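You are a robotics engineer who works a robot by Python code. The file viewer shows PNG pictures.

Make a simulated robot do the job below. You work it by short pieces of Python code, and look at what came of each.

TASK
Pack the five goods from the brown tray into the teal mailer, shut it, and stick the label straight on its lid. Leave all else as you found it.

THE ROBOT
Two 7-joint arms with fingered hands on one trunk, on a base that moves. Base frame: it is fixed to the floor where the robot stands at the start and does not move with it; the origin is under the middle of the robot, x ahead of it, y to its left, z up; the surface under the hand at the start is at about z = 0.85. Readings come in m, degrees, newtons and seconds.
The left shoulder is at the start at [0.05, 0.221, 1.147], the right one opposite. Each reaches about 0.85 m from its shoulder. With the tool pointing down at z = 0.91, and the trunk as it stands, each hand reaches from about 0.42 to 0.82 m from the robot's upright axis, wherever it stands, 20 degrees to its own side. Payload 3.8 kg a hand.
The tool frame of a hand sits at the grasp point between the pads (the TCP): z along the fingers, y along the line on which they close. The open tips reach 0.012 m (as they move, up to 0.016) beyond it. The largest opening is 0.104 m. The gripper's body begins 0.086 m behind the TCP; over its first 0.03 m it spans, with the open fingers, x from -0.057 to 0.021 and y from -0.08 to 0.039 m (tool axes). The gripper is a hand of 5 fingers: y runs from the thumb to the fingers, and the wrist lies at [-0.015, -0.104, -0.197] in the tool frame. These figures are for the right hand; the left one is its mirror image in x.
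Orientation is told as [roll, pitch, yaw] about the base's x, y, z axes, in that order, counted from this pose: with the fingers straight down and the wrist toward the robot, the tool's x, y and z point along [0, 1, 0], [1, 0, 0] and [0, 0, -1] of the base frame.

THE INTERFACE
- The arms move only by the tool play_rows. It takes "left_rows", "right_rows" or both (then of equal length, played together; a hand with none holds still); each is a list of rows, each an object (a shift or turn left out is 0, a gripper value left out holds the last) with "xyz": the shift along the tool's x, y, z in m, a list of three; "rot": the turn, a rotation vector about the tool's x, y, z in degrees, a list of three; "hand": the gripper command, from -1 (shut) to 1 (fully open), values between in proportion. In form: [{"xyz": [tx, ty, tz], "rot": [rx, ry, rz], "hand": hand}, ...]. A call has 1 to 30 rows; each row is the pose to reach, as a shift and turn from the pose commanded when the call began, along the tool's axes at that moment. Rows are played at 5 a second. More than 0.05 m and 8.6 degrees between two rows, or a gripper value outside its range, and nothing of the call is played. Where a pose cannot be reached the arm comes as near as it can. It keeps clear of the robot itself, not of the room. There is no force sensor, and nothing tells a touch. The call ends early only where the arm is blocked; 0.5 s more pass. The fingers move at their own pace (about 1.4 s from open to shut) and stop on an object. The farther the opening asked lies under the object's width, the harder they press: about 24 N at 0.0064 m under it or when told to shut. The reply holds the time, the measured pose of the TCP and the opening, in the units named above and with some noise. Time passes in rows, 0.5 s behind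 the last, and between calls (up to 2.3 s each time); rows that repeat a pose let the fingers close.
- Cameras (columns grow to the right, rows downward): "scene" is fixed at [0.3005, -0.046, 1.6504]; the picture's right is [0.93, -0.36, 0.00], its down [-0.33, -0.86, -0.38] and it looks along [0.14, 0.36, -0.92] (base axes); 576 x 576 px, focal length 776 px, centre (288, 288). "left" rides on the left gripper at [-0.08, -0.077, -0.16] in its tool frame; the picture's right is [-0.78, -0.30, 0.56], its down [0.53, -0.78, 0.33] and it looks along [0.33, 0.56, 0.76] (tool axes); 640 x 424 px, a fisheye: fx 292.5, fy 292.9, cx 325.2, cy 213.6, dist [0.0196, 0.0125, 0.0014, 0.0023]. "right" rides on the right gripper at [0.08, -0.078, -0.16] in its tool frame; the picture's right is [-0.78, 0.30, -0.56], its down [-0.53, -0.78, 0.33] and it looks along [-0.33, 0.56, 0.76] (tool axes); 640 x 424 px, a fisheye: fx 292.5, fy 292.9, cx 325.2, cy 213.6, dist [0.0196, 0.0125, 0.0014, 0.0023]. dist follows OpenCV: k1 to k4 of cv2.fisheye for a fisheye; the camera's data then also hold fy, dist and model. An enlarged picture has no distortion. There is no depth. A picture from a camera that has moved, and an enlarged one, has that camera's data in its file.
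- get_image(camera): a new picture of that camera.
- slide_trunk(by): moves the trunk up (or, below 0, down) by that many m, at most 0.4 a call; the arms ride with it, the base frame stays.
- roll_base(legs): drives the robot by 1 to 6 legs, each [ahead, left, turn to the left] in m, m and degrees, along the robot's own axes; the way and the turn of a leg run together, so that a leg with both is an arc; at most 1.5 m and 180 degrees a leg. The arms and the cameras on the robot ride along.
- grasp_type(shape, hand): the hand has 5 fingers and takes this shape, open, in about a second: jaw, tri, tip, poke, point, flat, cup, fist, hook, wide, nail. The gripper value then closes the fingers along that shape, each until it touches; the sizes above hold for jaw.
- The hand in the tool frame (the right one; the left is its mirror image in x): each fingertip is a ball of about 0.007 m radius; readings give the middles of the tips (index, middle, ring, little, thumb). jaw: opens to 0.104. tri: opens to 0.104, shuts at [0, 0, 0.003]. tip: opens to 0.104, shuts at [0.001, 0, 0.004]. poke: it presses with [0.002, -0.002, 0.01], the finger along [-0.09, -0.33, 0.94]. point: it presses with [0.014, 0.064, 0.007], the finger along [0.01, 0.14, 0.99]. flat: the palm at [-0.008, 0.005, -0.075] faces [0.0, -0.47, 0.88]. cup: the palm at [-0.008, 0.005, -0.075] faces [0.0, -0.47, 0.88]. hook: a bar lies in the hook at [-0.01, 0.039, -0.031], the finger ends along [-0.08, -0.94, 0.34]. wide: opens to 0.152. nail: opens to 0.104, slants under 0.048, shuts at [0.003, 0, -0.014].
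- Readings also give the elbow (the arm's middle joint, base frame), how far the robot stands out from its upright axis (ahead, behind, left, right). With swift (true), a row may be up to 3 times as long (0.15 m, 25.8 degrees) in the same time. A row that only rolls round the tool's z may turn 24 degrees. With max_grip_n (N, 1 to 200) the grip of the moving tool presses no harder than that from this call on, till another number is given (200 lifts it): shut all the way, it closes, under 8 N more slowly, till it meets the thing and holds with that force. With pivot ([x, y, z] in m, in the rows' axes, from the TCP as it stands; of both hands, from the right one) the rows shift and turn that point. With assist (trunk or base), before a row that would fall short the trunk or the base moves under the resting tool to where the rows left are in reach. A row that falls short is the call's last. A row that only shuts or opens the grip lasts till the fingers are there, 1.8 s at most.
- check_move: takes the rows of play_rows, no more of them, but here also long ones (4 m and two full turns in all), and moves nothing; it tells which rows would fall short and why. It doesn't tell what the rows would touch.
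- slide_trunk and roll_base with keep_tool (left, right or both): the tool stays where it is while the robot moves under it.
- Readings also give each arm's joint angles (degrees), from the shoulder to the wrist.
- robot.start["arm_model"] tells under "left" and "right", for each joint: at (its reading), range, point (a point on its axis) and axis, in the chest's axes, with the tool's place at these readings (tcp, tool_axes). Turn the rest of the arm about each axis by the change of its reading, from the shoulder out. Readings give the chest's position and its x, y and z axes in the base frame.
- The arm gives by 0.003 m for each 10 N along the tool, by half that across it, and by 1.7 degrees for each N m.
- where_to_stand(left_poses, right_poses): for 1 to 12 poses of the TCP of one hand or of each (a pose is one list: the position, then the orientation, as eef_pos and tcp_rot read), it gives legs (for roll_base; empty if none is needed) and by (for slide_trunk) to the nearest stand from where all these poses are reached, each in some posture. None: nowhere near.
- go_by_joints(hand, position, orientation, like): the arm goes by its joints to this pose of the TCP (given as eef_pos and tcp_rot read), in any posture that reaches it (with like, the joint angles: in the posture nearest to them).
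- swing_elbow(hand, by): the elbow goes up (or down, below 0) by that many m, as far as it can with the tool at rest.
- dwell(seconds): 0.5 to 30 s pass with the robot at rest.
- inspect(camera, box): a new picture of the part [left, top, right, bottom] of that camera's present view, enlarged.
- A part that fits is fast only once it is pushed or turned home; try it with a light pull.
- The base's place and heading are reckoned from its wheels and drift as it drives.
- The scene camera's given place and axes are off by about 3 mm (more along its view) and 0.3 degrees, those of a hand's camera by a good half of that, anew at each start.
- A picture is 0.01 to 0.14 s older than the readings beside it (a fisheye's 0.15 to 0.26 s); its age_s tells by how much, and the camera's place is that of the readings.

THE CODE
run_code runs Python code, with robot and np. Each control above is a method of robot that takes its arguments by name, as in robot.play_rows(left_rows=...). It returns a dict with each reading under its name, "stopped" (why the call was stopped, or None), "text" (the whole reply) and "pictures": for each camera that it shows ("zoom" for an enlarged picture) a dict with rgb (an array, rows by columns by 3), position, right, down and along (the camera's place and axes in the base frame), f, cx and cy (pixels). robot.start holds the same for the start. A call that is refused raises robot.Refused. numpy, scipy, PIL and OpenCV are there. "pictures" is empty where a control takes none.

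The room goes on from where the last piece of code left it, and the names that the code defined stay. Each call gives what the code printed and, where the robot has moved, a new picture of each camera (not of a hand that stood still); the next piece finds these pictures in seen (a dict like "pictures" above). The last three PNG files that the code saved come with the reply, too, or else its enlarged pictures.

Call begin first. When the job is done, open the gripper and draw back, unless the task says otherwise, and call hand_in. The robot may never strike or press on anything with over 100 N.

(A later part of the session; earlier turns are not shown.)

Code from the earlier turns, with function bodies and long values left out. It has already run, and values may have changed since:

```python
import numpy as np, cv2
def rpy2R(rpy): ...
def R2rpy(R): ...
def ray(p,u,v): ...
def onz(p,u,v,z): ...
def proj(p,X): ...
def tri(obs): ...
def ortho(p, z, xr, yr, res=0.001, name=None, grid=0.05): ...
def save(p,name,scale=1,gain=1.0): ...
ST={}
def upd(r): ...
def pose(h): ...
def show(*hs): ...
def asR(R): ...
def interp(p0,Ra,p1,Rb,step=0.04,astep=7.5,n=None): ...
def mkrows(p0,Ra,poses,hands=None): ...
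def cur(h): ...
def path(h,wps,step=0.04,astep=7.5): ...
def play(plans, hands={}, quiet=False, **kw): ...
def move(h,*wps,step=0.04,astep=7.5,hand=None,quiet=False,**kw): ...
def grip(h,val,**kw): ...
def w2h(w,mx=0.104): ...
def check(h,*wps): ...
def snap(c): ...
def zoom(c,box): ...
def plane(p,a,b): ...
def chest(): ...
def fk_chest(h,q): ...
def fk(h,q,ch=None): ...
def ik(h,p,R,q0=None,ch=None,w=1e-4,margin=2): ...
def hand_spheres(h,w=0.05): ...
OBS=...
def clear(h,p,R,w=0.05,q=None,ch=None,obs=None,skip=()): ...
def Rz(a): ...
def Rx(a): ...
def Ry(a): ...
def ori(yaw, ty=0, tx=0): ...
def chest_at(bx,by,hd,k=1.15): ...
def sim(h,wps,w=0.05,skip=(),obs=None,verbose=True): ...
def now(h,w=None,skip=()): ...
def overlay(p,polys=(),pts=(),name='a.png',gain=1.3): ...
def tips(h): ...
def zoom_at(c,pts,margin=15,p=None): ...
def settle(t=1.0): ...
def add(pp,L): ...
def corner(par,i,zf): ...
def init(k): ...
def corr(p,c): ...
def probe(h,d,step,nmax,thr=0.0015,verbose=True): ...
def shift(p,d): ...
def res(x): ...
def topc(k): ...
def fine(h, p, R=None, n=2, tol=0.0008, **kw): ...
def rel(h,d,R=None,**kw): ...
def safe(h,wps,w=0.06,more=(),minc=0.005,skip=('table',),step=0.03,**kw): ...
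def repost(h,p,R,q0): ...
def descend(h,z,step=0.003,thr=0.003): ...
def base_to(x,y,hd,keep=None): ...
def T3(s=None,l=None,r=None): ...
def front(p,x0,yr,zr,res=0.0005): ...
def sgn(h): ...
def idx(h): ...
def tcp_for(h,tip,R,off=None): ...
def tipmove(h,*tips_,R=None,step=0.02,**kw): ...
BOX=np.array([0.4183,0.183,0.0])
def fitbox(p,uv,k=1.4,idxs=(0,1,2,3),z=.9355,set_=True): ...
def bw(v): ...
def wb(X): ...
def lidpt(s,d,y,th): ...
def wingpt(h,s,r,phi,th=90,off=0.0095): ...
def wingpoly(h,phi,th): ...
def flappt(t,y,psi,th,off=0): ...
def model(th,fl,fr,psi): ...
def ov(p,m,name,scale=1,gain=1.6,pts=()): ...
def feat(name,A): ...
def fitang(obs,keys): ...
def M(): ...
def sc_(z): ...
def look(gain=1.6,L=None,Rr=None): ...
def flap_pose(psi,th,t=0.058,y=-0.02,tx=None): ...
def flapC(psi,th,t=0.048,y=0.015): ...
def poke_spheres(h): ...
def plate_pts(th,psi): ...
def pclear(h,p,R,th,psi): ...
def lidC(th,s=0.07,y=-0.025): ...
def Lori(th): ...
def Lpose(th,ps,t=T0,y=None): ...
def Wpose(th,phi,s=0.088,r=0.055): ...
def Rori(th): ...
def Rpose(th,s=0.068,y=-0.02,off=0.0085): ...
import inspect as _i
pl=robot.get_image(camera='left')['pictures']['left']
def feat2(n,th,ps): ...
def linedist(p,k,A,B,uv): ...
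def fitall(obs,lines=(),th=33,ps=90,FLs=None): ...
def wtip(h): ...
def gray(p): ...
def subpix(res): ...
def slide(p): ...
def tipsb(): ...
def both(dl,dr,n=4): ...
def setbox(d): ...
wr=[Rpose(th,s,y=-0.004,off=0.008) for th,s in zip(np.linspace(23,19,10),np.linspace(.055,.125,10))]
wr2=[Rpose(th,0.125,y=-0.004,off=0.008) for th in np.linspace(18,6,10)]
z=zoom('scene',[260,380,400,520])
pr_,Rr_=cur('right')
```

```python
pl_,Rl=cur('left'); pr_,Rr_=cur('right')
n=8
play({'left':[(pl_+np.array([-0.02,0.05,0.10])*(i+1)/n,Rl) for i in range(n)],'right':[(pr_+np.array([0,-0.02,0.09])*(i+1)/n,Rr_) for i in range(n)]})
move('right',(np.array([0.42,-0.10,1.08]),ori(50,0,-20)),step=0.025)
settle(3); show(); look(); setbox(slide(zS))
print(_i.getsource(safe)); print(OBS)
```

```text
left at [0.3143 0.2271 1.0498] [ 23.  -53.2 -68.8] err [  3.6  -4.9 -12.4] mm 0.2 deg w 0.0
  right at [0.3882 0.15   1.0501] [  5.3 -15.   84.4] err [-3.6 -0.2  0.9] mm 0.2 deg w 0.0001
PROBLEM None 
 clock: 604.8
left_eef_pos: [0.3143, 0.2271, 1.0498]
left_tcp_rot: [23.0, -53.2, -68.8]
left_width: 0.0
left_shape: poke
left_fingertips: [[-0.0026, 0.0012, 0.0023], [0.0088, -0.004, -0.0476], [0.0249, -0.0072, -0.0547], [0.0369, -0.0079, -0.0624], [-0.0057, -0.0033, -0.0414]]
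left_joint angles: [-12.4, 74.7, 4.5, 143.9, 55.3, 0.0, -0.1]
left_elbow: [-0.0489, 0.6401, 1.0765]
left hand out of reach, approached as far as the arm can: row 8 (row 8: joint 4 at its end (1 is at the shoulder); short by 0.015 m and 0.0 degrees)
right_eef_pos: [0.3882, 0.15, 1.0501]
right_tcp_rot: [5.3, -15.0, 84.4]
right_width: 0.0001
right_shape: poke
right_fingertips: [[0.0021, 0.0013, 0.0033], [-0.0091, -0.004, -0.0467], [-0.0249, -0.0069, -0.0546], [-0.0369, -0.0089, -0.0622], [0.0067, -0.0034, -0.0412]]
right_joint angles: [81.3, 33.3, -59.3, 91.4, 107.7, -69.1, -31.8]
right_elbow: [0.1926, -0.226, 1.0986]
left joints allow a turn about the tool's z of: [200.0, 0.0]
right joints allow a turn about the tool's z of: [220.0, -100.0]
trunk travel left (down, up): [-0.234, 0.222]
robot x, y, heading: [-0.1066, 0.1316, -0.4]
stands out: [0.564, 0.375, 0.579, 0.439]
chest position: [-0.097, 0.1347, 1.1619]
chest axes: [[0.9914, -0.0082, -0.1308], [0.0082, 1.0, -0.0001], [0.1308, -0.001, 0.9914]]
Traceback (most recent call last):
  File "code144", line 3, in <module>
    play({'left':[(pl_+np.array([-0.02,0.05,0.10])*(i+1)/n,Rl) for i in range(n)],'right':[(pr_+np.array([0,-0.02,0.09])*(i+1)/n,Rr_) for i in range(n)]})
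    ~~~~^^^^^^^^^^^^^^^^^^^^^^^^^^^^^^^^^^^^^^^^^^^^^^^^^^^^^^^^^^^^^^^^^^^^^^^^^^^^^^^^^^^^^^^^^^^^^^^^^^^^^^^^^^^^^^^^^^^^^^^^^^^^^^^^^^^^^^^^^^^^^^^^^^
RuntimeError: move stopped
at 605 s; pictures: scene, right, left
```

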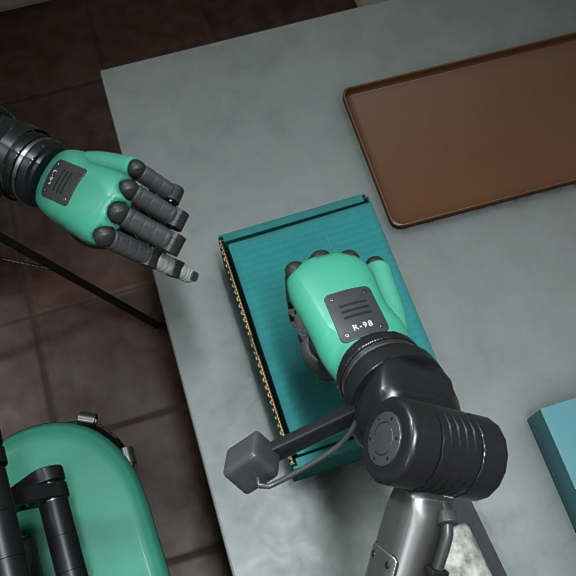

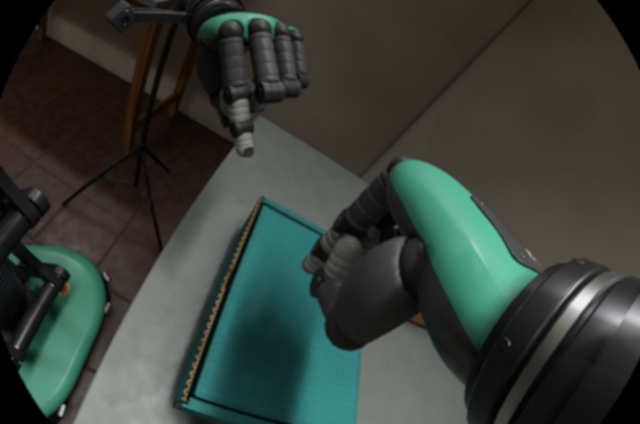

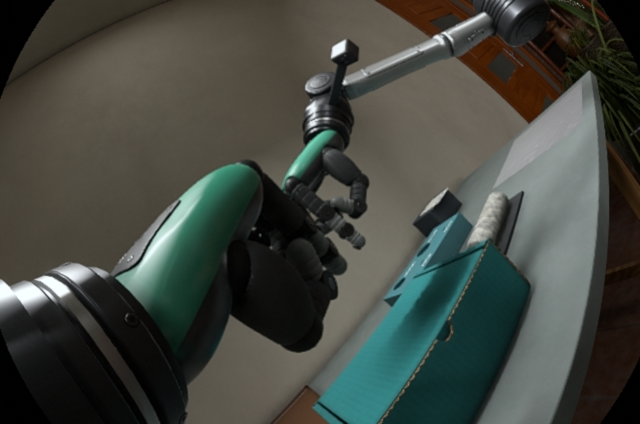

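```python
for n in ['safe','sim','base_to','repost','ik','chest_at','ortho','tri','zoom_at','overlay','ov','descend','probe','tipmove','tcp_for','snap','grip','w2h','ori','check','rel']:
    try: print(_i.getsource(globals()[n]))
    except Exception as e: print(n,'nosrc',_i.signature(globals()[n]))
print(OBS); print(cur('left'))
```

```text
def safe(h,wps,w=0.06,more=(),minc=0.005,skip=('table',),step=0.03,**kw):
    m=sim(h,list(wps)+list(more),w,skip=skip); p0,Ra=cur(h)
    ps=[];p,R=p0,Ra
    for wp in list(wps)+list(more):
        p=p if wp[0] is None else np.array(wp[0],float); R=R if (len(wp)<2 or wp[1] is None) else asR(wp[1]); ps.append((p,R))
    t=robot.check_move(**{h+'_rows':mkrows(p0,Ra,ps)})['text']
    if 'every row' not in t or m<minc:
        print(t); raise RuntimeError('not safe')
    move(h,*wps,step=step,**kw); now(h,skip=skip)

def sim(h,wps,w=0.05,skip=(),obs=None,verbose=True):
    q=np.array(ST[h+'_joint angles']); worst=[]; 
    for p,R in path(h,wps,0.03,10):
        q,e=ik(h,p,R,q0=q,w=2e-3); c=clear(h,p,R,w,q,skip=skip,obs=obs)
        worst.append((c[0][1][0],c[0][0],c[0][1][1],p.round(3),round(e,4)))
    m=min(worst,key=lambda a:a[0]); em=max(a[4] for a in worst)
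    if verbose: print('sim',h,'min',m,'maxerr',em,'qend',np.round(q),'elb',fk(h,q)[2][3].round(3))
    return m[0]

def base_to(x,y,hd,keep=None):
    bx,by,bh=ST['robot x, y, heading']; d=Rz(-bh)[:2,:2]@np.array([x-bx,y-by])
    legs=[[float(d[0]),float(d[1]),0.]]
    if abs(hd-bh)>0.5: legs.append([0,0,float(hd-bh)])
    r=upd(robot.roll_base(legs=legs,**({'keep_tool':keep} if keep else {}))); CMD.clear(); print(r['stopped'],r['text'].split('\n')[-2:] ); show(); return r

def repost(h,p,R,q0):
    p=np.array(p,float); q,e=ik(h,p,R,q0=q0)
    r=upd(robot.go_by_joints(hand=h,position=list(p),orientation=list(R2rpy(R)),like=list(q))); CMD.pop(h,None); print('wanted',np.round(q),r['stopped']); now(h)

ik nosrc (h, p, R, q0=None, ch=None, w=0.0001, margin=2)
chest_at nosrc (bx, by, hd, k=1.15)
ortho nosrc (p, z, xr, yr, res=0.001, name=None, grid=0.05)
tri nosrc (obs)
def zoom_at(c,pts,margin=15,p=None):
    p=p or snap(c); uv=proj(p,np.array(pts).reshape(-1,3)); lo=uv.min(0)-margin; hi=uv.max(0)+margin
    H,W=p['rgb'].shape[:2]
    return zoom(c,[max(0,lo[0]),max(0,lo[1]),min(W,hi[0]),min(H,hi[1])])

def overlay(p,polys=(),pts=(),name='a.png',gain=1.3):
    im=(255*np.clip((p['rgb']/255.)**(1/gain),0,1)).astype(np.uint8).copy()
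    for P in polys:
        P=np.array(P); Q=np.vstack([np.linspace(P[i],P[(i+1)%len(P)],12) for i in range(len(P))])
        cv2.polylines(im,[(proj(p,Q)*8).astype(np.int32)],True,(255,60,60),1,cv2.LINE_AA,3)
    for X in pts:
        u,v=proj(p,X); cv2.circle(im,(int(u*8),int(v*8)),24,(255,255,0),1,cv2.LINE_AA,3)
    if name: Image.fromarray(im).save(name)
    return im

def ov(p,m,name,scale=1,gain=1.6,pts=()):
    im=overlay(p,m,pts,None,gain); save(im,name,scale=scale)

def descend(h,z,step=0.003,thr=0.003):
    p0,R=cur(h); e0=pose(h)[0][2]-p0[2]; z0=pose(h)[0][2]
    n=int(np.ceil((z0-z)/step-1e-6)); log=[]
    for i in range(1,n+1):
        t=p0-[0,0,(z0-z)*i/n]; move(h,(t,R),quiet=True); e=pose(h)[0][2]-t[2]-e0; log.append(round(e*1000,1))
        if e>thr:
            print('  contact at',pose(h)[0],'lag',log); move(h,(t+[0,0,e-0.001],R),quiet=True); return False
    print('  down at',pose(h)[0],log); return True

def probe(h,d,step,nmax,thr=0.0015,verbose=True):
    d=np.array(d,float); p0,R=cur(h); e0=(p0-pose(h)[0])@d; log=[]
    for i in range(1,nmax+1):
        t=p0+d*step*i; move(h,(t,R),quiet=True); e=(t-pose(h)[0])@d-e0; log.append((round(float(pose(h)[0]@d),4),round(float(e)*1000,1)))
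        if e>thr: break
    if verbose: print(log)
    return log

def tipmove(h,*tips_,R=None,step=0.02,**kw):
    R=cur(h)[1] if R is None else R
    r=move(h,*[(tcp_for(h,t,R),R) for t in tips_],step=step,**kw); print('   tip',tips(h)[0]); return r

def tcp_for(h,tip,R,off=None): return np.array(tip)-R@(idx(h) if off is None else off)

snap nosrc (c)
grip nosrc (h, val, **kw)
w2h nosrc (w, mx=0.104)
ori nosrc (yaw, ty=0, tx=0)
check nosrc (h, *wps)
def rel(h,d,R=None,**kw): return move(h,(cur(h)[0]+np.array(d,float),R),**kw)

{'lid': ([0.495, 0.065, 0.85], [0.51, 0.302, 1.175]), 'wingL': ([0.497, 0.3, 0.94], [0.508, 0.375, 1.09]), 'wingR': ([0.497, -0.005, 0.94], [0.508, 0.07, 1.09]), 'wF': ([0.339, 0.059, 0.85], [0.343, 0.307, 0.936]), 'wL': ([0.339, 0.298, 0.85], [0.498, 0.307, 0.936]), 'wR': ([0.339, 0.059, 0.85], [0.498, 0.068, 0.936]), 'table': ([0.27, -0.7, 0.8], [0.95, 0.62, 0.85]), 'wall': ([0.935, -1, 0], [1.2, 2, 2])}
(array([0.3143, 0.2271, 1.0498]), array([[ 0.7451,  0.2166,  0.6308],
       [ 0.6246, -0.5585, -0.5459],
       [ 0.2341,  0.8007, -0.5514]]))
at 605 s; pictures: none, as the robot has not moved
```

```python
OBS.clear(); OBS.update({'box':([0.345,0.045,0.85],[0.516,0.304,0.94]),'table':([0.27,-0.9,0.8],[0.95,0.62,0.85]),'wall':([0.90,-1,0],[1.2,2,2]),
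 'teal':([0.58,-0.21,0.85],[0.72,0.04,0.905]),'cheese':([0.42,-0.21,0.85],[0.50,-0.01,0.905]),'tray':([0.555,0.26,0.85],[0.92,0.48,0.875]),'disp':([0.735,-0.42,0.85],[0.87,-0.29,0.93])})
safe('left',[(np.array([0.40,0.33,1.08]),ori(-25,0,-45))],skip=())
safe('right',[(np.array([0.44,-0.12,1.10]),ori(30,0,-35))],skip=())
settle(2); show(); look(); setbox(slide(zS))
```

```text
sim left min (0.079, 'box', 33, array([0.331, 0.248, 1.056]), np.float64(0.005)) maxerr 0.005 qend [  5.  59.   9. 138.  45. -37.  24.] elb [-0.031  0.608  1.009]
  left at [0.4003 0.3301 1.081 ] [  0.  -45.  -25.1] err [0.3 0.1 1. ] mm 0.1 deg w 0.0
clear left [('box', (0.128, 33)), ('table', (0.215, 33)), ('tray', (0.245, 33))] q [6.5, 54.9, 8.8, 138.1, 46.4, -40.5, 20.0] elb [-0.0259, 0.599, 0.9914]
sim right min (0.092, 'box', 33, array([0.394, 0.123, 1.055]), np.float64(0.0)) maxerr 0.0 qend [ 67.  86. -50. 118.  90. -27.   3.] elb [-0.017 -0.375  1.15 ]
  right at [ 0.4399 -0.1212  1.0995] [  0.2 -35.3  29.8] err [-0.1 -1.2 -0.5] mm 0.4 deg w 0.0001
clear right [('cheese', (0.179, 33)), ('box', (0.215, 21)), ('teal', (0.227, 27))] q [64.7, 86.5, -48.9, 118.9, 89.1, -26.1, 3.5] elb [-0.0208, -0.3756, 1.1537]
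left [0.3998, 0.3297, 1.0811] [0.3, -45.1, -25.3] w 0.0 q [6.2, 54.7, 8.5, 138.0, 45.9, -40.2, 19.8] elb [-0.0295, 0.5962, 0.9916]
right [0.4398, -0.1209, 1.0995] [0.1, -35.3, 29.8] w 0.0001 q [64.7, 86.5, -48.9, 118.9, 88.9, -26.2, 3.7] elb [-0.0208, -0.3756, 1.1537]
t 610.7 base [-0.1066, 0.1316, -0.4] trunk [-0.234, 0.222] stopped None
FR slide mm [-4.5 -1.2] 0.98
BL slide mm [-1.6 -4. ] 0.79
BOX [ 0.4304  0.1747 -2.6175]
at 611 s; pictures: scene, right, left, a.png
```

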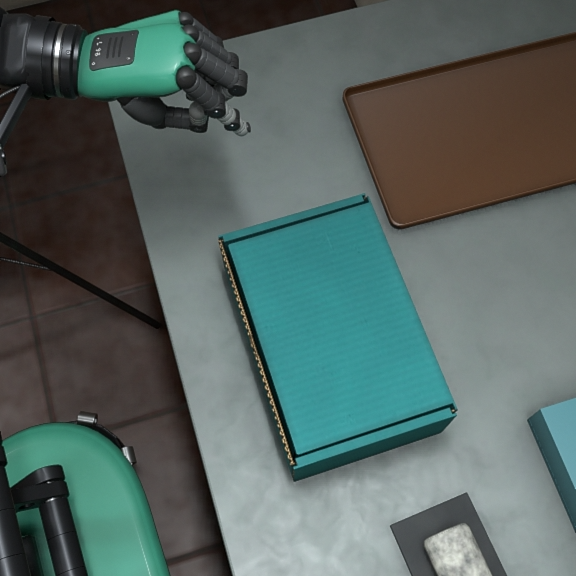

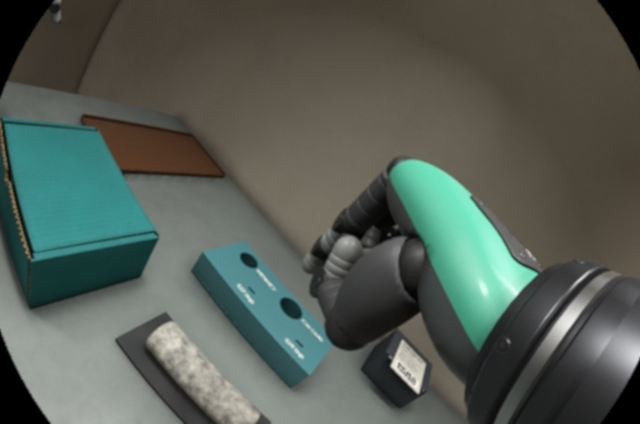

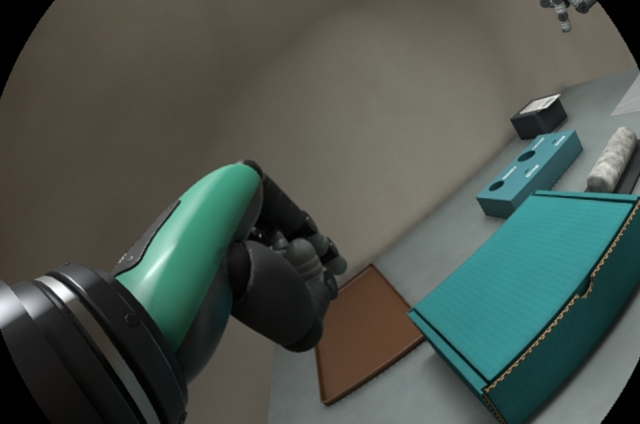

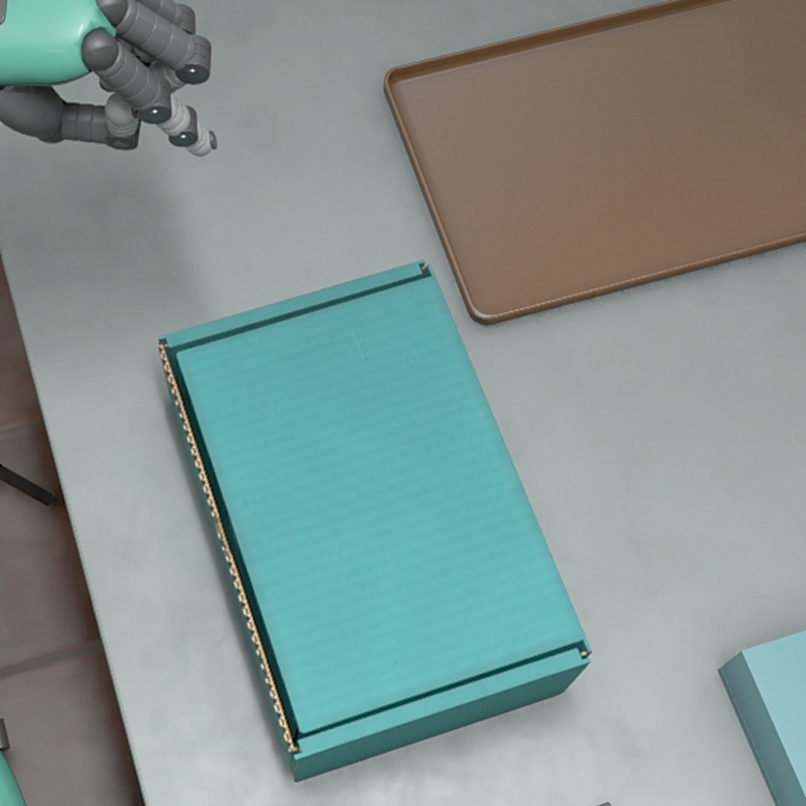

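```python
print('table corner',onz(pl,900/1.5,52/1.5,.851), onz(pl,915/1.5,200/1.5,.851))
z=zoom('right',[345,315,445,415]); save(z,'a.png',gain=1.8); zD1=z
z=zoom('left',[495,75,585,165]); save(z,'b.png',gain=1.8); zD2=z
save(pl,'c.png',gain=1.8,scale=1.5)
```

```text
table corner [ 0.2072 -0.636   0.851 ] [ 0.2431 -0.0866  0.851 ]
at 611 s; pictures: a.png, b.png, c.png
```

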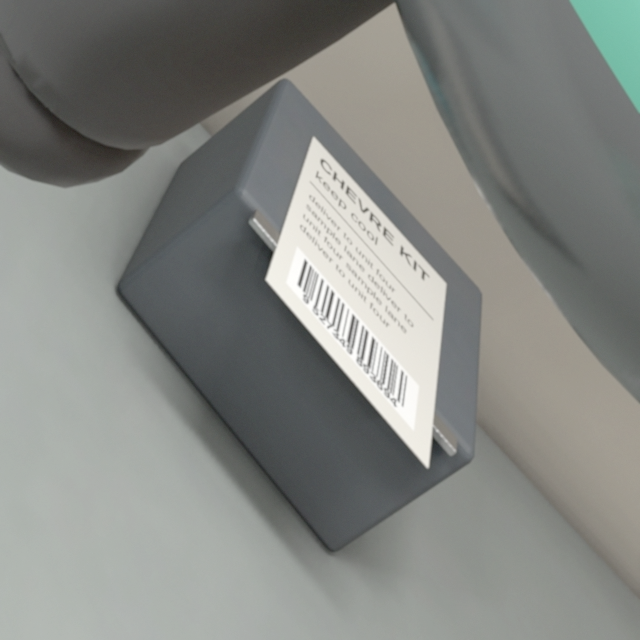

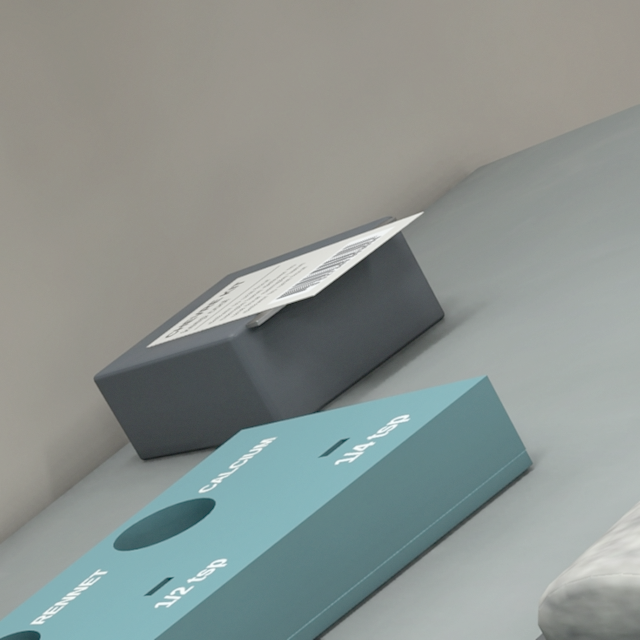

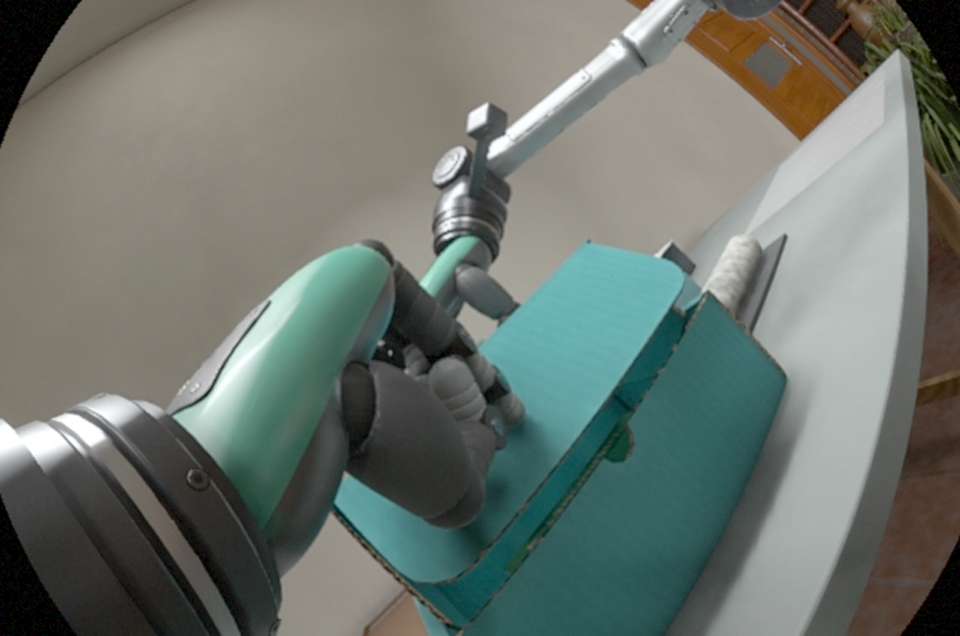

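```python
LP={}
for n,a,b in [('NL',(266,281),(313,297)),('NR',(427,468),(425,212)),('FL',(313,137),(147,348)),('FR',(446,283),(228,282)),('dBFR',(333,551),(444,317)),('barL',(252,222),(252,324)),('dTBL',(285,80),(95,378))]:
    r=tri([(zD1,*a),(zD2,*b)]); print(n,r); LP[n]=r[0] if isinstance(r,tuple) else r
print(np.linalg.norm(LP['NL']-LP['NR']),np.linalg.norm(LP['NL']-LP['FL']),np.linalg.norm(LP['NR']-LP['FR']))
print('bottom FL',onz(zD1,118,290,.851),'FR',onz(zD1,333,551,.851))
```

```text
NL (array([ 0.7026, -0.3216,  0.9269]), [1.1, 0.6])
NR (array([ 0.6906, -0.3949,  0.9283]), [0.7, 0.4])
FL (array([ 0.8126, -0.3354,  0.9283]), [0.5, 0.2])
FR (array([ 0.8109, -0.4135,  0.9266]), [4.6, 3.0])
dBFR (array([ 0.7228, -0.4207,  0.8544]), [0.4, 0.1])
barL (array([ 0.7299, -0.3135,  0.9256]), [4.3, 2.9])
dTBL (array([ 0.8404, -0.319 ,  0.9258]), [0.9, 0.5])
0.07429914693473316 0.11084206842536282 0.12173617795162331
bottom FL [ 0.742  -0.3072  0.851 ] FR [ 0.7272 -0.4236  0.851 ]
at 611 s; pictures: none, as the robot has not moved
```

```python
print([j['range'] for j in robot.start['arm_model']['right']['joints']] if 'joints' in robot.start['arm_model']['right'] else robot.start['arm_model']['right'])
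def palmup(yaw,pitch):
    c,s=np.cos(np.radians(pitch)),np.sin(np.radians(pitch))
    z=np.array([c,0,-s]); y=np.array([-s,0,-c]); return Rz(yaw)@np.column_stack([np.cross(y,z),y,z])
rng=np.random.default_rng(0)
def sols(h,p,R,ch,n=25,q0=None):
    out=[]
    for i in range(n):
        q,e=ik(h,np.array(p),R,q0=(np.array(ST[h+'_joint angles'])+rng.normal(0,50,7)) if q0 is None else q0,ch=ch)
        if e<1e-3: out.append((np.round(q),fk(h,q,ch)[2][3].round(3)))
    return out
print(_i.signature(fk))
for nm,R in (('under',ori(-7,0,-62)),('up',palmup(-7,0))):
    S=sols('right',[0.71,-0.36,0.927],R,chest_at(0.0,-0.13,0)); print(nm,len(S))
    for s in S[:6]: print('  ',s)
for nm,R in (('under',ori(-2.6,0,-65)),('up',palmup(-2.6,25))):
    S=sols('right',[0.39,0.176,0.98],R,chest_at(-0.15,0.2,0)); print(nm,len(S))
    for s in S[:6]: print('  ',s)
```

```text
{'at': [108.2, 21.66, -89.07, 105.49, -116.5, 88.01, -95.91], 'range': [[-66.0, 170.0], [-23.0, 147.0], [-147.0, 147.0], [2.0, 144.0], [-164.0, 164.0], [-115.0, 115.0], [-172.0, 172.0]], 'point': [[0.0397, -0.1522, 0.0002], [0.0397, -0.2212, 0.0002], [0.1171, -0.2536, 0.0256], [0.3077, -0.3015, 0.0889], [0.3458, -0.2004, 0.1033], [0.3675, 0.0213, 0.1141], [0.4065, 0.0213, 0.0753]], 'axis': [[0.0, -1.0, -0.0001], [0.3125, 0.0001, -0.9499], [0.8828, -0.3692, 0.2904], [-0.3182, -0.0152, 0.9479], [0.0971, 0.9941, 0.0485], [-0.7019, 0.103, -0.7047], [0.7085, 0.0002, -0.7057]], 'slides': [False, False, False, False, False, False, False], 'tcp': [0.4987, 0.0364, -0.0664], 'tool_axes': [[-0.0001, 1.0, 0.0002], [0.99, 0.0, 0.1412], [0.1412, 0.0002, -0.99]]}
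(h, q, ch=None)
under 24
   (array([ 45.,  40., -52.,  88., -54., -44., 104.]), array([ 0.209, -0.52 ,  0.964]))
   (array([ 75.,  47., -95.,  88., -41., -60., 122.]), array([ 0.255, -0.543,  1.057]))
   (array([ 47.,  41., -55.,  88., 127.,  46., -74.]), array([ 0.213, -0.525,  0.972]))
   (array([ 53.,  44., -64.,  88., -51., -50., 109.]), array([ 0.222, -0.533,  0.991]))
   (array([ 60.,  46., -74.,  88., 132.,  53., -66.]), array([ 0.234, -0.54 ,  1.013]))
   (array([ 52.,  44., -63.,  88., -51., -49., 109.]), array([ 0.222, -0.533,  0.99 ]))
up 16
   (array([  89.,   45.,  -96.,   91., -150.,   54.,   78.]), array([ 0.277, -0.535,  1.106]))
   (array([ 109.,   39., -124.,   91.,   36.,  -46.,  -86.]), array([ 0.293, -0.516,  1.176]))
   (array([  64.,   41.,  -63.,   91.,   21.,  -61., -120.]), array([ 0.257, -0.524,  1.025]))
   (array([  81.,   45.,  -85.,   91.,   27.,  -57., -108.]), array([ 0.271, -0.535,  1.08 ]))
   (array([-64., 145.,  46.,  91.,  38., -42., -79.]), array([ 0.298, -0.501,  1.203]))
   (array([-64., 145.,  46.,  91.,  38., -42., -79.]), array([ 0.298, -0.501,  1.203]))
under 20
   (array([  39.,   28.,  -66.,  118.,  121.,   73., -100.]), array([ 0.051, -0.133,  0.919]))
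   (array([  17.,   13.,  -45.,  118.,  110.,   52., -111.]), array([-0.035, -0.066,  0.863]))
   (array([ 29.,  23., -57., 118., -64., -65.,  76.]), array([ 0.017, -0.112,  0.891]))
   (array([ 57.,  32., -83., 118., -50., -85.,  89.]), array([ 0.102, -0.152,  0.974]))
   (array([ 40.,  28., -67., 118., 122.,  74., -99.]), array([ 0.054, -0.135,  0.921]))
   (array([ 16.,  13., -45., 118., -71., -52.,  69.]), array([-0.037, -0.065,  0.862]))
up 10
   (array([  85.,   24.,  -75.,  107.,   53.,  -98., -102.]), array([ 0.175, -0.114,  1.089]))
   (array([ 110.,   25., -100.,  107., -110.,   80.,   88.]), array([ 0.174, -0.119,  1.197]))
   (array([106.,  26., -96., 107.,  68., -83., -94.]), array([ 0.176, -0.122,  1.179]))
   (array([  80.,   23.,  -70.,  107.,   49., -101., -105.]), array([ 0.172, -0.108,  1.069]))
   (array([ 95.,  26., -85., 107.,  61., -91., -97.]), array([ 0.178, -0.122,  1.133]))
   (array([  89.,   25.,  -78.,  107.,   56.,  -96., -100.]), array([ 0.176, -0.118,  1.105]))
at 611 s; pictures: none, as the robot has not moved
```

```python
BOXS=BOX.copy()
base_to(-0.05,-0.02,-0.4)
r=upd(robot.grasp_type(shape='tri',hand='right'))
p=np.array([0.56,-0.32,1.08]); R=palmup(-7,0)
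q,e=ik('right',p,R,q0=np.array([85,45,-90,95,30,-55,-100.])); print(np.round(q),e,fk('right',q)[2][3])
q2,e=ik('right',np.array([0.71,-0.36,0.927]),R,q0=q); print(np.round(q2),e,fk('right',q2)[2][3])
```

```text
None ['chest position: [-0.0431, -0.0149, 1.162]', 'chest axes: [[0.9916, -0.0088, -0.1289], [0.0087, 1.0, -0.0009], [0.1289, -0.0003, 0.9917]]']
left [0.4555, 0.1782, 1.0795] [0.1, -45.3, -25.1] w 0.0 q [6.0, 54.6, 8.7, 138.0, 46.0, -40.0, 19.7] elb [0.0284, 0.4454, 0.9912]
right [0.4937, -0.27, 1.0984] [0.1, -35.3, 29.8] w 0.0001 q [64.7, 86.6, -48.9, 119.0, 89.0, -26.1, 3.7] elb [0.0364, -0.5289, 1.1523]
t 612.7 base [-0.0496, -0.0136, -0.7] trunk [-0.235, 0.221] stopped None
[  95.   69.  -83.  117.   46.  -66. -117.] 9.278762340014218e-08 [ 0.1239 -0.5023  1.156 ]
[  83.   46.  -88.   70.   40.  -38. -123.] 8.372352665530006e-08 [ 0.2126 -0.4281  1.1011]
at 614 s; pictures: scene, right, left
```

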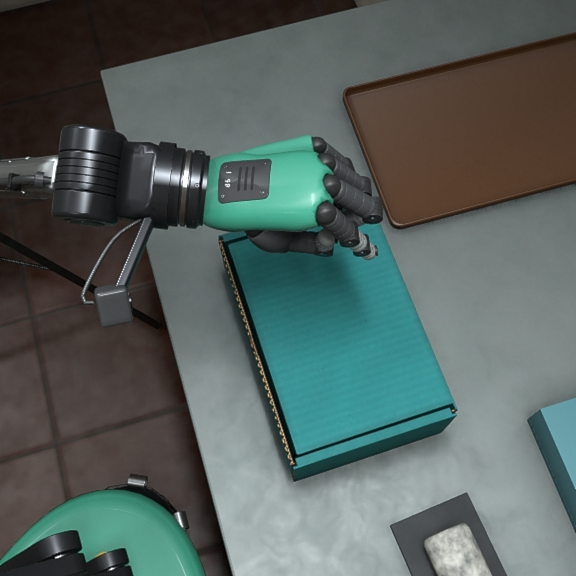

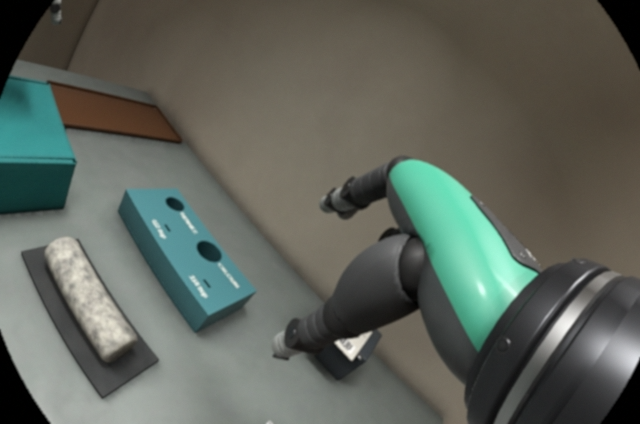

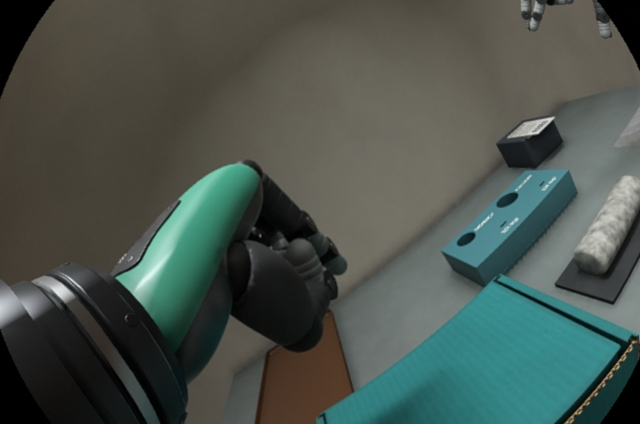

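```python
grip('right',w2h(0.028))
repost('right',[0.58,-0.33,1.07],palmup(-7,0),[95,69,-83,117,46,-66,-117.])
settle(); show(); print(tips('right'))
```

```text
right width 0.0243 None
code151:2: UserWarning: Gimbal lock detected. Setting third angle to zero since it is not possible to uniquely determine all angles.
  repost('right',[0.58,-0.33,1.07],palmup(-7,0),[95,69,-83,117,46,-66,-117.])
wanted [  94.   68.  -83.  113.   46.  -63. -119.] None
clear right [('cheese', (0.143, 13)), ('teal', (0.152, 15)), ('table', (0.167, 18))] q [90.0, 67.7, -79.1, 112.7, 44.7, -63.4, -119.6] elb [0.1279, -0.4966, 1.1465]
left [0.4547, 0.177, 1.0795] [0.1, -45.2, -25.2] w 0.0 q [5.8, 54.5, 8.6, 137.9, 45.9, -39.8, 19.6] elb [0.0261, 0.4429, 0.9916]
right [0.5794, -0.3298, 1.0684] [-148.4, 89.9, 24.4] w 0.0264 q [90.0, 67.6, -79.1, 112.6, 44.8, -63.4, -119.6] elb [0.1279, -0.4966, 1.1465]
t 619.5 base [-0.0497, -0.0135, -0.7] trunk [-0.235, 0.221] stopped None
[[ 0.5825 -0.3387  1.0487]
 [ 0.5845 -0.3208  1.0471]
 [ 0.5276 -0.2982  1.0765]
 [ 0.5222 -0.2852  1.0763]
 [ 0.5824 -0.3297  1.0904]]
at 619 s; pictures: scene, right
```

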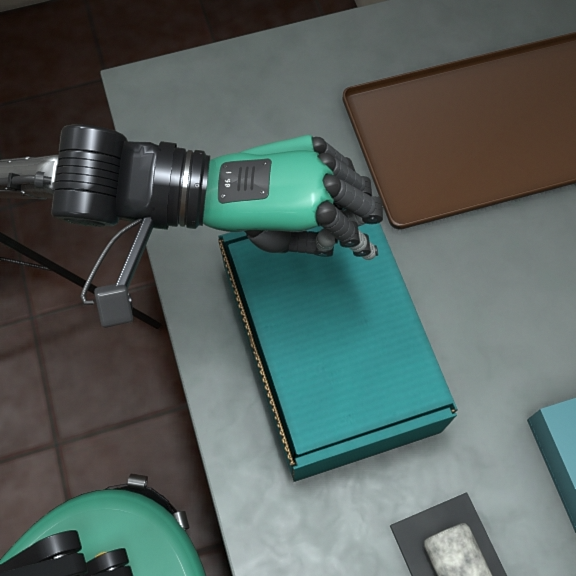

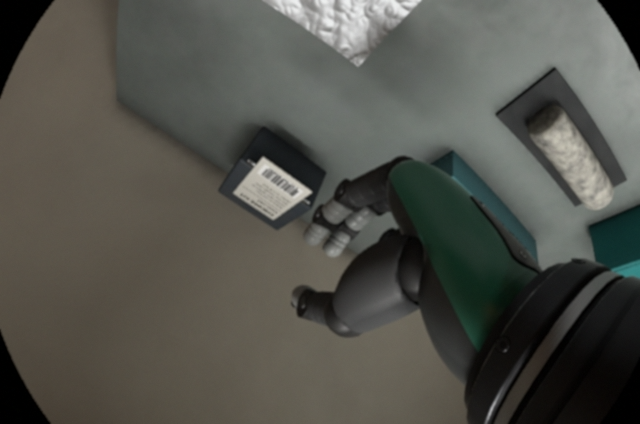

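```python
print(cur('right')[1].round(3))
zA=zoom('right',[205,115,335,245]); save(zA,'a.png',gain=1.6)
safe('right',[(np.array([0.635,-0.348,0.94]),palmup(-7,0))],w=0.028,skip=(),step=0.02)
settle(); show()
pr=snap('right'); print(proj(pr,np.array([LP[k] for k in ('NL','NR','FR','FL')])))
zB=zoom_at('right',[LP[k] for k in ('NL','NR','FR','FL')],30,pr); save(zB,'b.png',gain=1.6)
pl=snap('left'); zL2=zoom_at('left',[LP[k] for k in ('NL','NR','FR','FL')]+[pose('right')[0]],20,pl); save(zL2,'c.png',gain=1.6)
```

```text
[[-0.125  0.002  0.992]
 [-0.992  0.001 -0.125]
 [-0.001 -1.     0.001]]
sim right min (0.036, 'table', 18, array([ 0.635, -0.348,  0.94 ]), np.float64(0.0)) maxerr 0.0 qend [  79.   59.  -85.   94.   32.  -47. -114.] elb [ 0.162 -0.472  1.105]
  right at [ 0.6354 -0.3475  0.9401] [-157.4   89.9   15.6] err [0.4 0.5 0.1] mm 0.1 deg w 0.0264
clear right [('table', (0.036, 18)), ('teal', (0.074, 13)), ('cheese', (0.082, 12))] q [80.0, 58.8, -86.1, 94.4, 32.0, -46.8, -113.6] elb [0.1613, -0.4746, 1.1082]
left [0.4547, 0.177, 1.0795] [0.1, -45.2, -25.2] w 0.0 q [5.8, 54.5, 8.6, 137.9, 45.9, -39.8, 19.6] elb [0.0239, 0.4459, 0.9923]
right [0.6355, -0.3495, 0.9411] [-149.9, 89.9, 23.2] w 0.0264 q [80.1, 58.9, -86.1, 94.5, 32.2, -46.8, -113.7] elb [0.1606, -0.4772, 1.1072]
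t 622.4 base [-0.0497, -0.0135, -0.7] trunk [-0.235, 0.221] stopped None
[[316.3284 284.7027]
 [246.2818 244.237 ]
 [211.2476 266.2464]
 [267.8122 297.1658]]
at 622 s; pictures: scene, right, a.png, b.png, c.png
```

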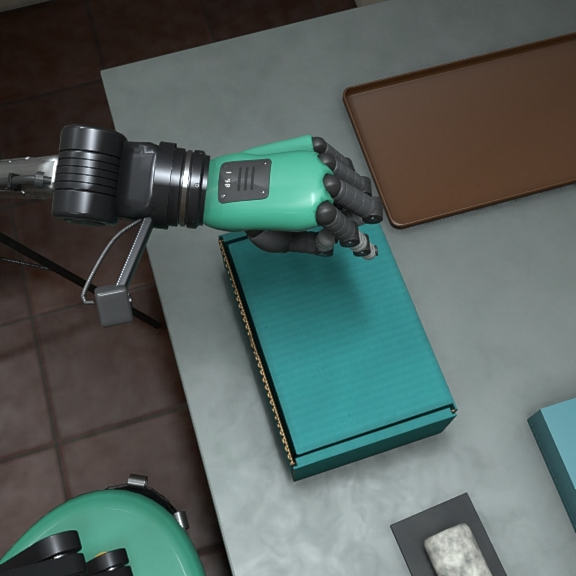

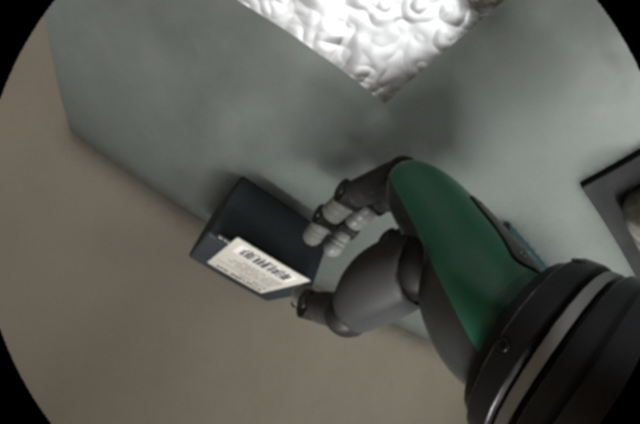

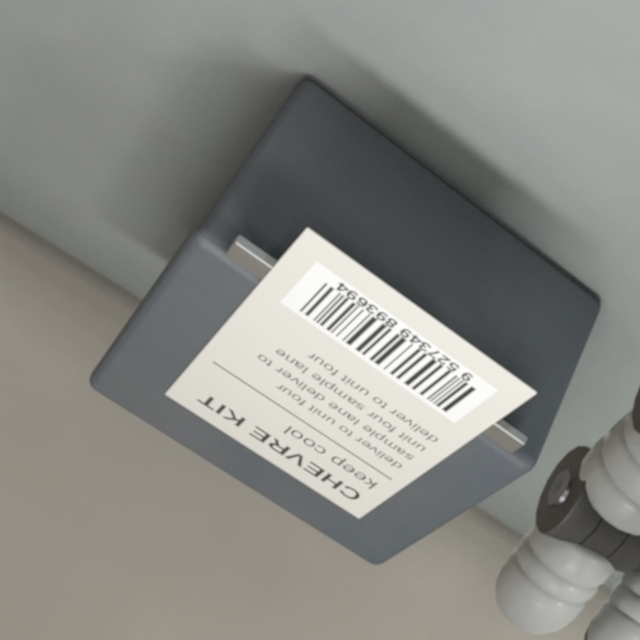

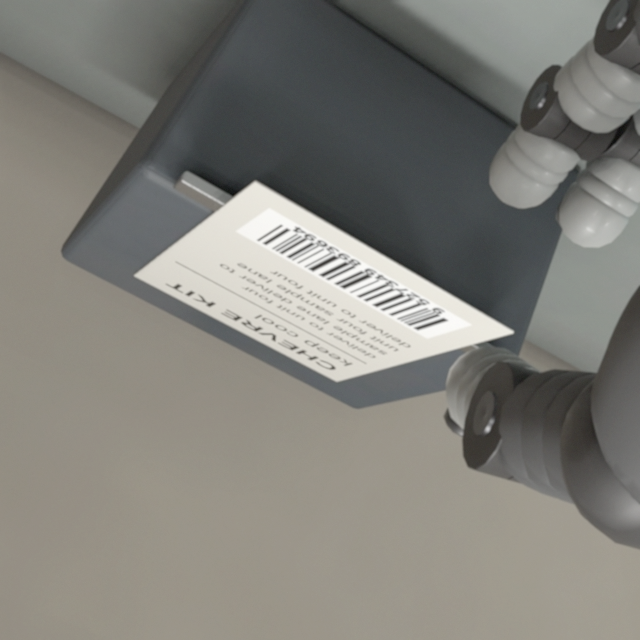

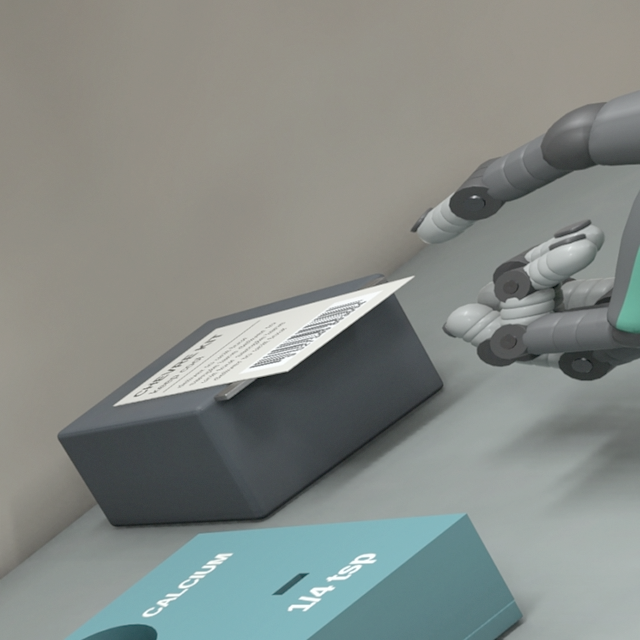

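```python
obsL={'NR':[(zA,308,227),(zB,255,181),(zL2,415,276)],'NL':[(zA,537,393),(zB,514,332),(zL2,289,371)],'FL':[(zA,360,518),(zB,337,382),(zL2,112,406)],'FR':[(zA,165,394),(zB,133,276),(zL2,222,328)]}
for n,o in obsL.items():
    print(n,tri(o),tri(o[:2])); LP[n]=tri(o)[0]
for n,o in {'barR':[(zA,239,235),(zB,186,171)],'dBFR':[(zA,308,75),(zL2,444,387)],'dTBR':[(zA,90,382),(zB,62,254)]}.items(): print(n,tri(o))
print('w',np.linalg.norm(LP['NL']-LP['NR']),np.linalg.norm(LP['FL']-LP['FR']),'l',np.linalg.norm(LP['NL']-LP['FL']),np.linalg.norm(LP['NR']-LP['FR']))
for a,b in (('FL','NL'),('FR','NR'),('NL','NR'),('FL','FR')):
    v=LP[a]-LP[b]; print(a,b,np.degrees(np.arctan2(v[1],v[0])))
print(tips('right')); print(proj(zL2,tips('right'))); print(proj(zB,tips('right')))
```

```text
NR (array([ 0.6928, -0.404 ,  0.926 ]), [1.3, 2.2, 0.5]) (array([ 0.694 , -0.404 ,  0.9252]), [1.4, 1.5])
NL (array([ 0.7029, -0.3284,  0.9261]), [2.6, 2.0, 0.8]) (array([ 0.7036, -0.3282,  0.9259]), [2.1, 2.2])
FL (array([ 0.8168, -0.3442,  0.9265]), [1.3, 1.1, 0.3]) (array([ 0.8155, -0.3444,  0.927 ]), [1.1, 1.1])
FR (array([ 0.8035, -0.42  ,  0.927 ]), [3.4, 1.1, 2.3]) (array([ 0.8067, -0.4201,  0.9263]), [0.9, 0.9])
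barR (array([ 0.7173, -0.4195,  0.9216]), [1.5, 1.5])
dBFR (array([ 0.7238, -0.4295,  0.8512]), [0.1, 0.1])
dTBR (array([ 0.8292, -0.4441,  0.9237]), [1.2, 1.2])
w 0.07627503716437908 0.07695386133751235 l 0.11499663281584924 0.11183601783667071
FL NL -7.9132386710884
FR NR -8.236455343865366
NL NR 82.41883764261284
FL FR 80.05852371611994
[[ 0.6387 -0.3584  0.9214]
 [ 0.6405 -0.3405  0.9198]
 [ 0.5836 -0.3181  0.9492]
 [ 0.5781 -0.3052  0.949 ]
 [ 0.6385 -0.3494  0.9631]]
[[492.4815 299.7109]
 [461.3336 327.6559]
 [568.0874 249.4692]
 [564.3687 264.0705]
 [435.9565 230.8727]]
[[524.2408 180.9082]
 [595.4573 217.5634]
 [841.6987 335.8246]
 [932.0832 363.9397]
 [494.0688 392.9131]]
at 622 s; pictures: none, as the robot has not moved
```

```python
u=Rz(-8)@np.array([1.,0,0]); E=(LP['NL']+LP['NR'])/2; E[2]=0.9258
Rg=palmup(-8,0)
move('right',(E-0.03*u,Rg),step=0.012); move('right',(E+0.009*u,Rg),step=0.006); settle(); show(); print(tips('right'))
pr=snap('right'); zB=zoom('right',[200,180,400,380]); save(zB,'b.png',gain=1.6)
zL2=zoom_at('left',[LP[k] for k in ('NL','NR','FR','FL')]+[pose('right')[0]],20,pl); save(zL2,'c.png',gain=1.6)
```

```text
right at [ 0.6684 -0.3626  0.9266] [-143.7   89.9   28.7] err [ 0.3 -0.6  0.8] mm 0.4 deg w 0.0264
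<string>:66: UserWarning: Gimbal lock detected. Setting third angle to zero since it is not possible to uniquely determine all angles.
  right at [ 0.7072 -0.367   0.9275] [-172.2   90.     0. ] err [0.5 0.5 1.7] mm 0.2 deg w 0.0264
left [0.4548, 0.177, 1.0795] [0.1, -45.2, -25.2] w 0.0 q [5.8, 54.5, 8.6, 137.9, 45.9, -39.8, 19.6] elb [0.0239, 0.4459, 0.9923]
right [0.7067, -0.3667, 0.9274] [-133.8, 89.9, 38.6] w 0.0264 q [81.3, 46.5, -86.3, 70.7, 39.6, -38.4, -123.8] elb [0.2082, -0.4263, 1.0992]
t 626.4 base [-0.0497, -0.0135, -0.7] trunk [-0.235, 0.221] stopped None
[[ 0.7098 -0.3757  0.9077]
 [ 0.7119 -0.3578  0.9061]
 [ 0.6552 -0.3347  0.9356]
 [ 0.6498 -0.3217  0.9354]
 [ 0.7097 -0.3666  0.9494]]
at 626 s; pictures: scene, right, b.png, c.png
```

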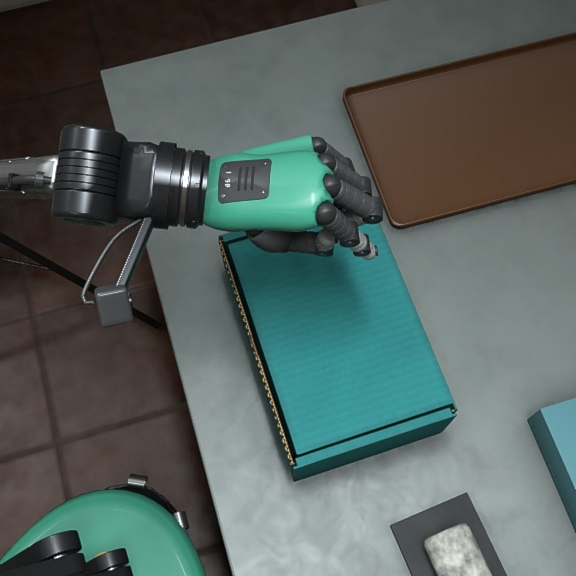

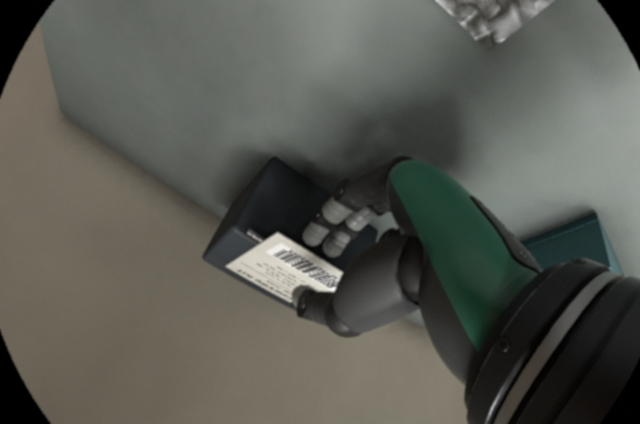

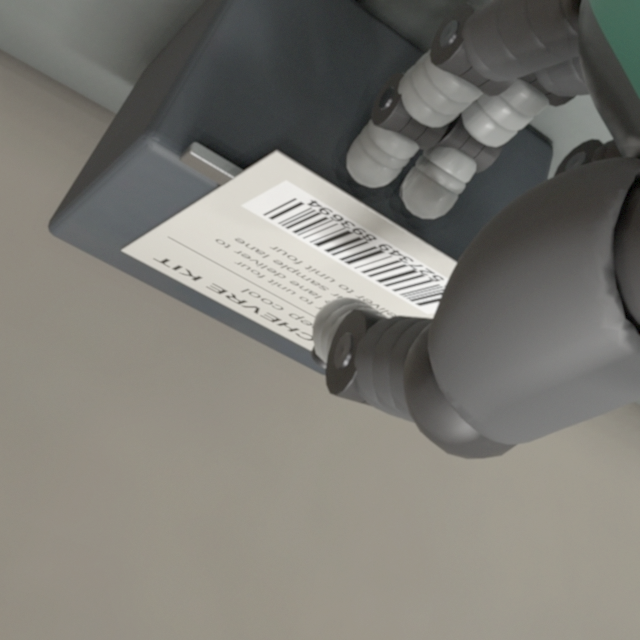

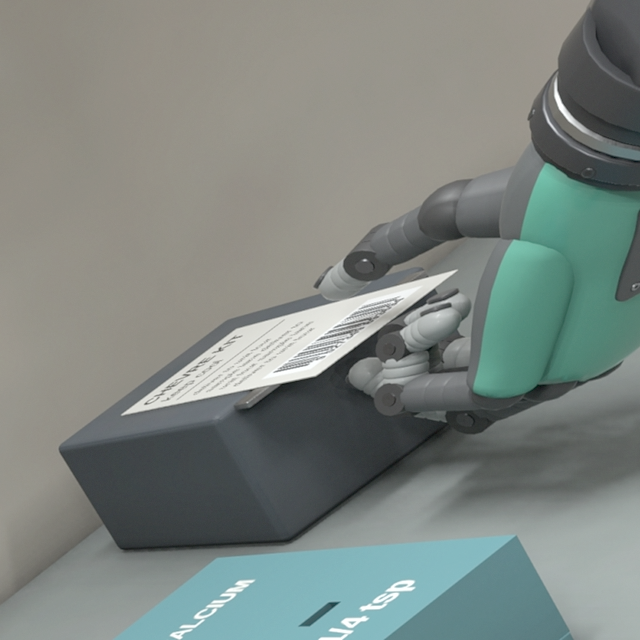

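```python
move('right',(E+0.0105*u+[0,0,-0.0015],Rg),step=0.003); settle(0.5)
grip('right',w2h(0.010),max_grip_n=12); print(tips('right')[[0,1,4]])
grip('right',-1,max_grip_n=12); settle(); show(); print(tips('right')[[0,1,4]])
zB=zoom('right',[200,180,400,380]); save(zB,'b.png',gain=1.6)
zL2=zoom_at('left',[LP[k] for k in ('NL','NR','FR','FL')]+[pose('right')[0]],20,pl); save(zL2,'c.png',gain=1.6)
```

```text
right at [ 0.7088 -0.3671  0.9264] [-133.1   89.9   39.3] err [0.6 0.6 2.1] mm 0.4 deg w 0.0264
  right width 0.0114 None
[[ 0.7104 -0.3758  0.9178]
 [ 0.7126 -0.3587  0.9146]
 [ 0.7103 -0.3687  0.9363]]
  right width 0.0 None
left [0.4547, 0.177, 1.0795] [0.1, -45.2, -25.1] w 0.0 q [5.8, 54.5, 8.6, 137.9, 45.9, -39.8, 19.6] elb [0.0239, 0.4459, 0.9923]
right [0.7087, -0.3673, 0.9265] [-133.5, 89.9, 38.8] w 0.0 q [81.2, 46.1, -86.3, 69.9, 39.8, -37.9, -124.1] elb [0.21, -0.4276, 1.1007]
t 630.5 base [-0.0497, -0.0135, -0.7] trunk [-0.235, 0.221] stopped None
[[ 0.7124 -0.3762  0.9212]
 [ 0.7131 -0.3581  0.9218]
 [ 0.7108 -0.3677  0.9331]]
at 631 s; pictures: scene, right, b.png, c.png
```

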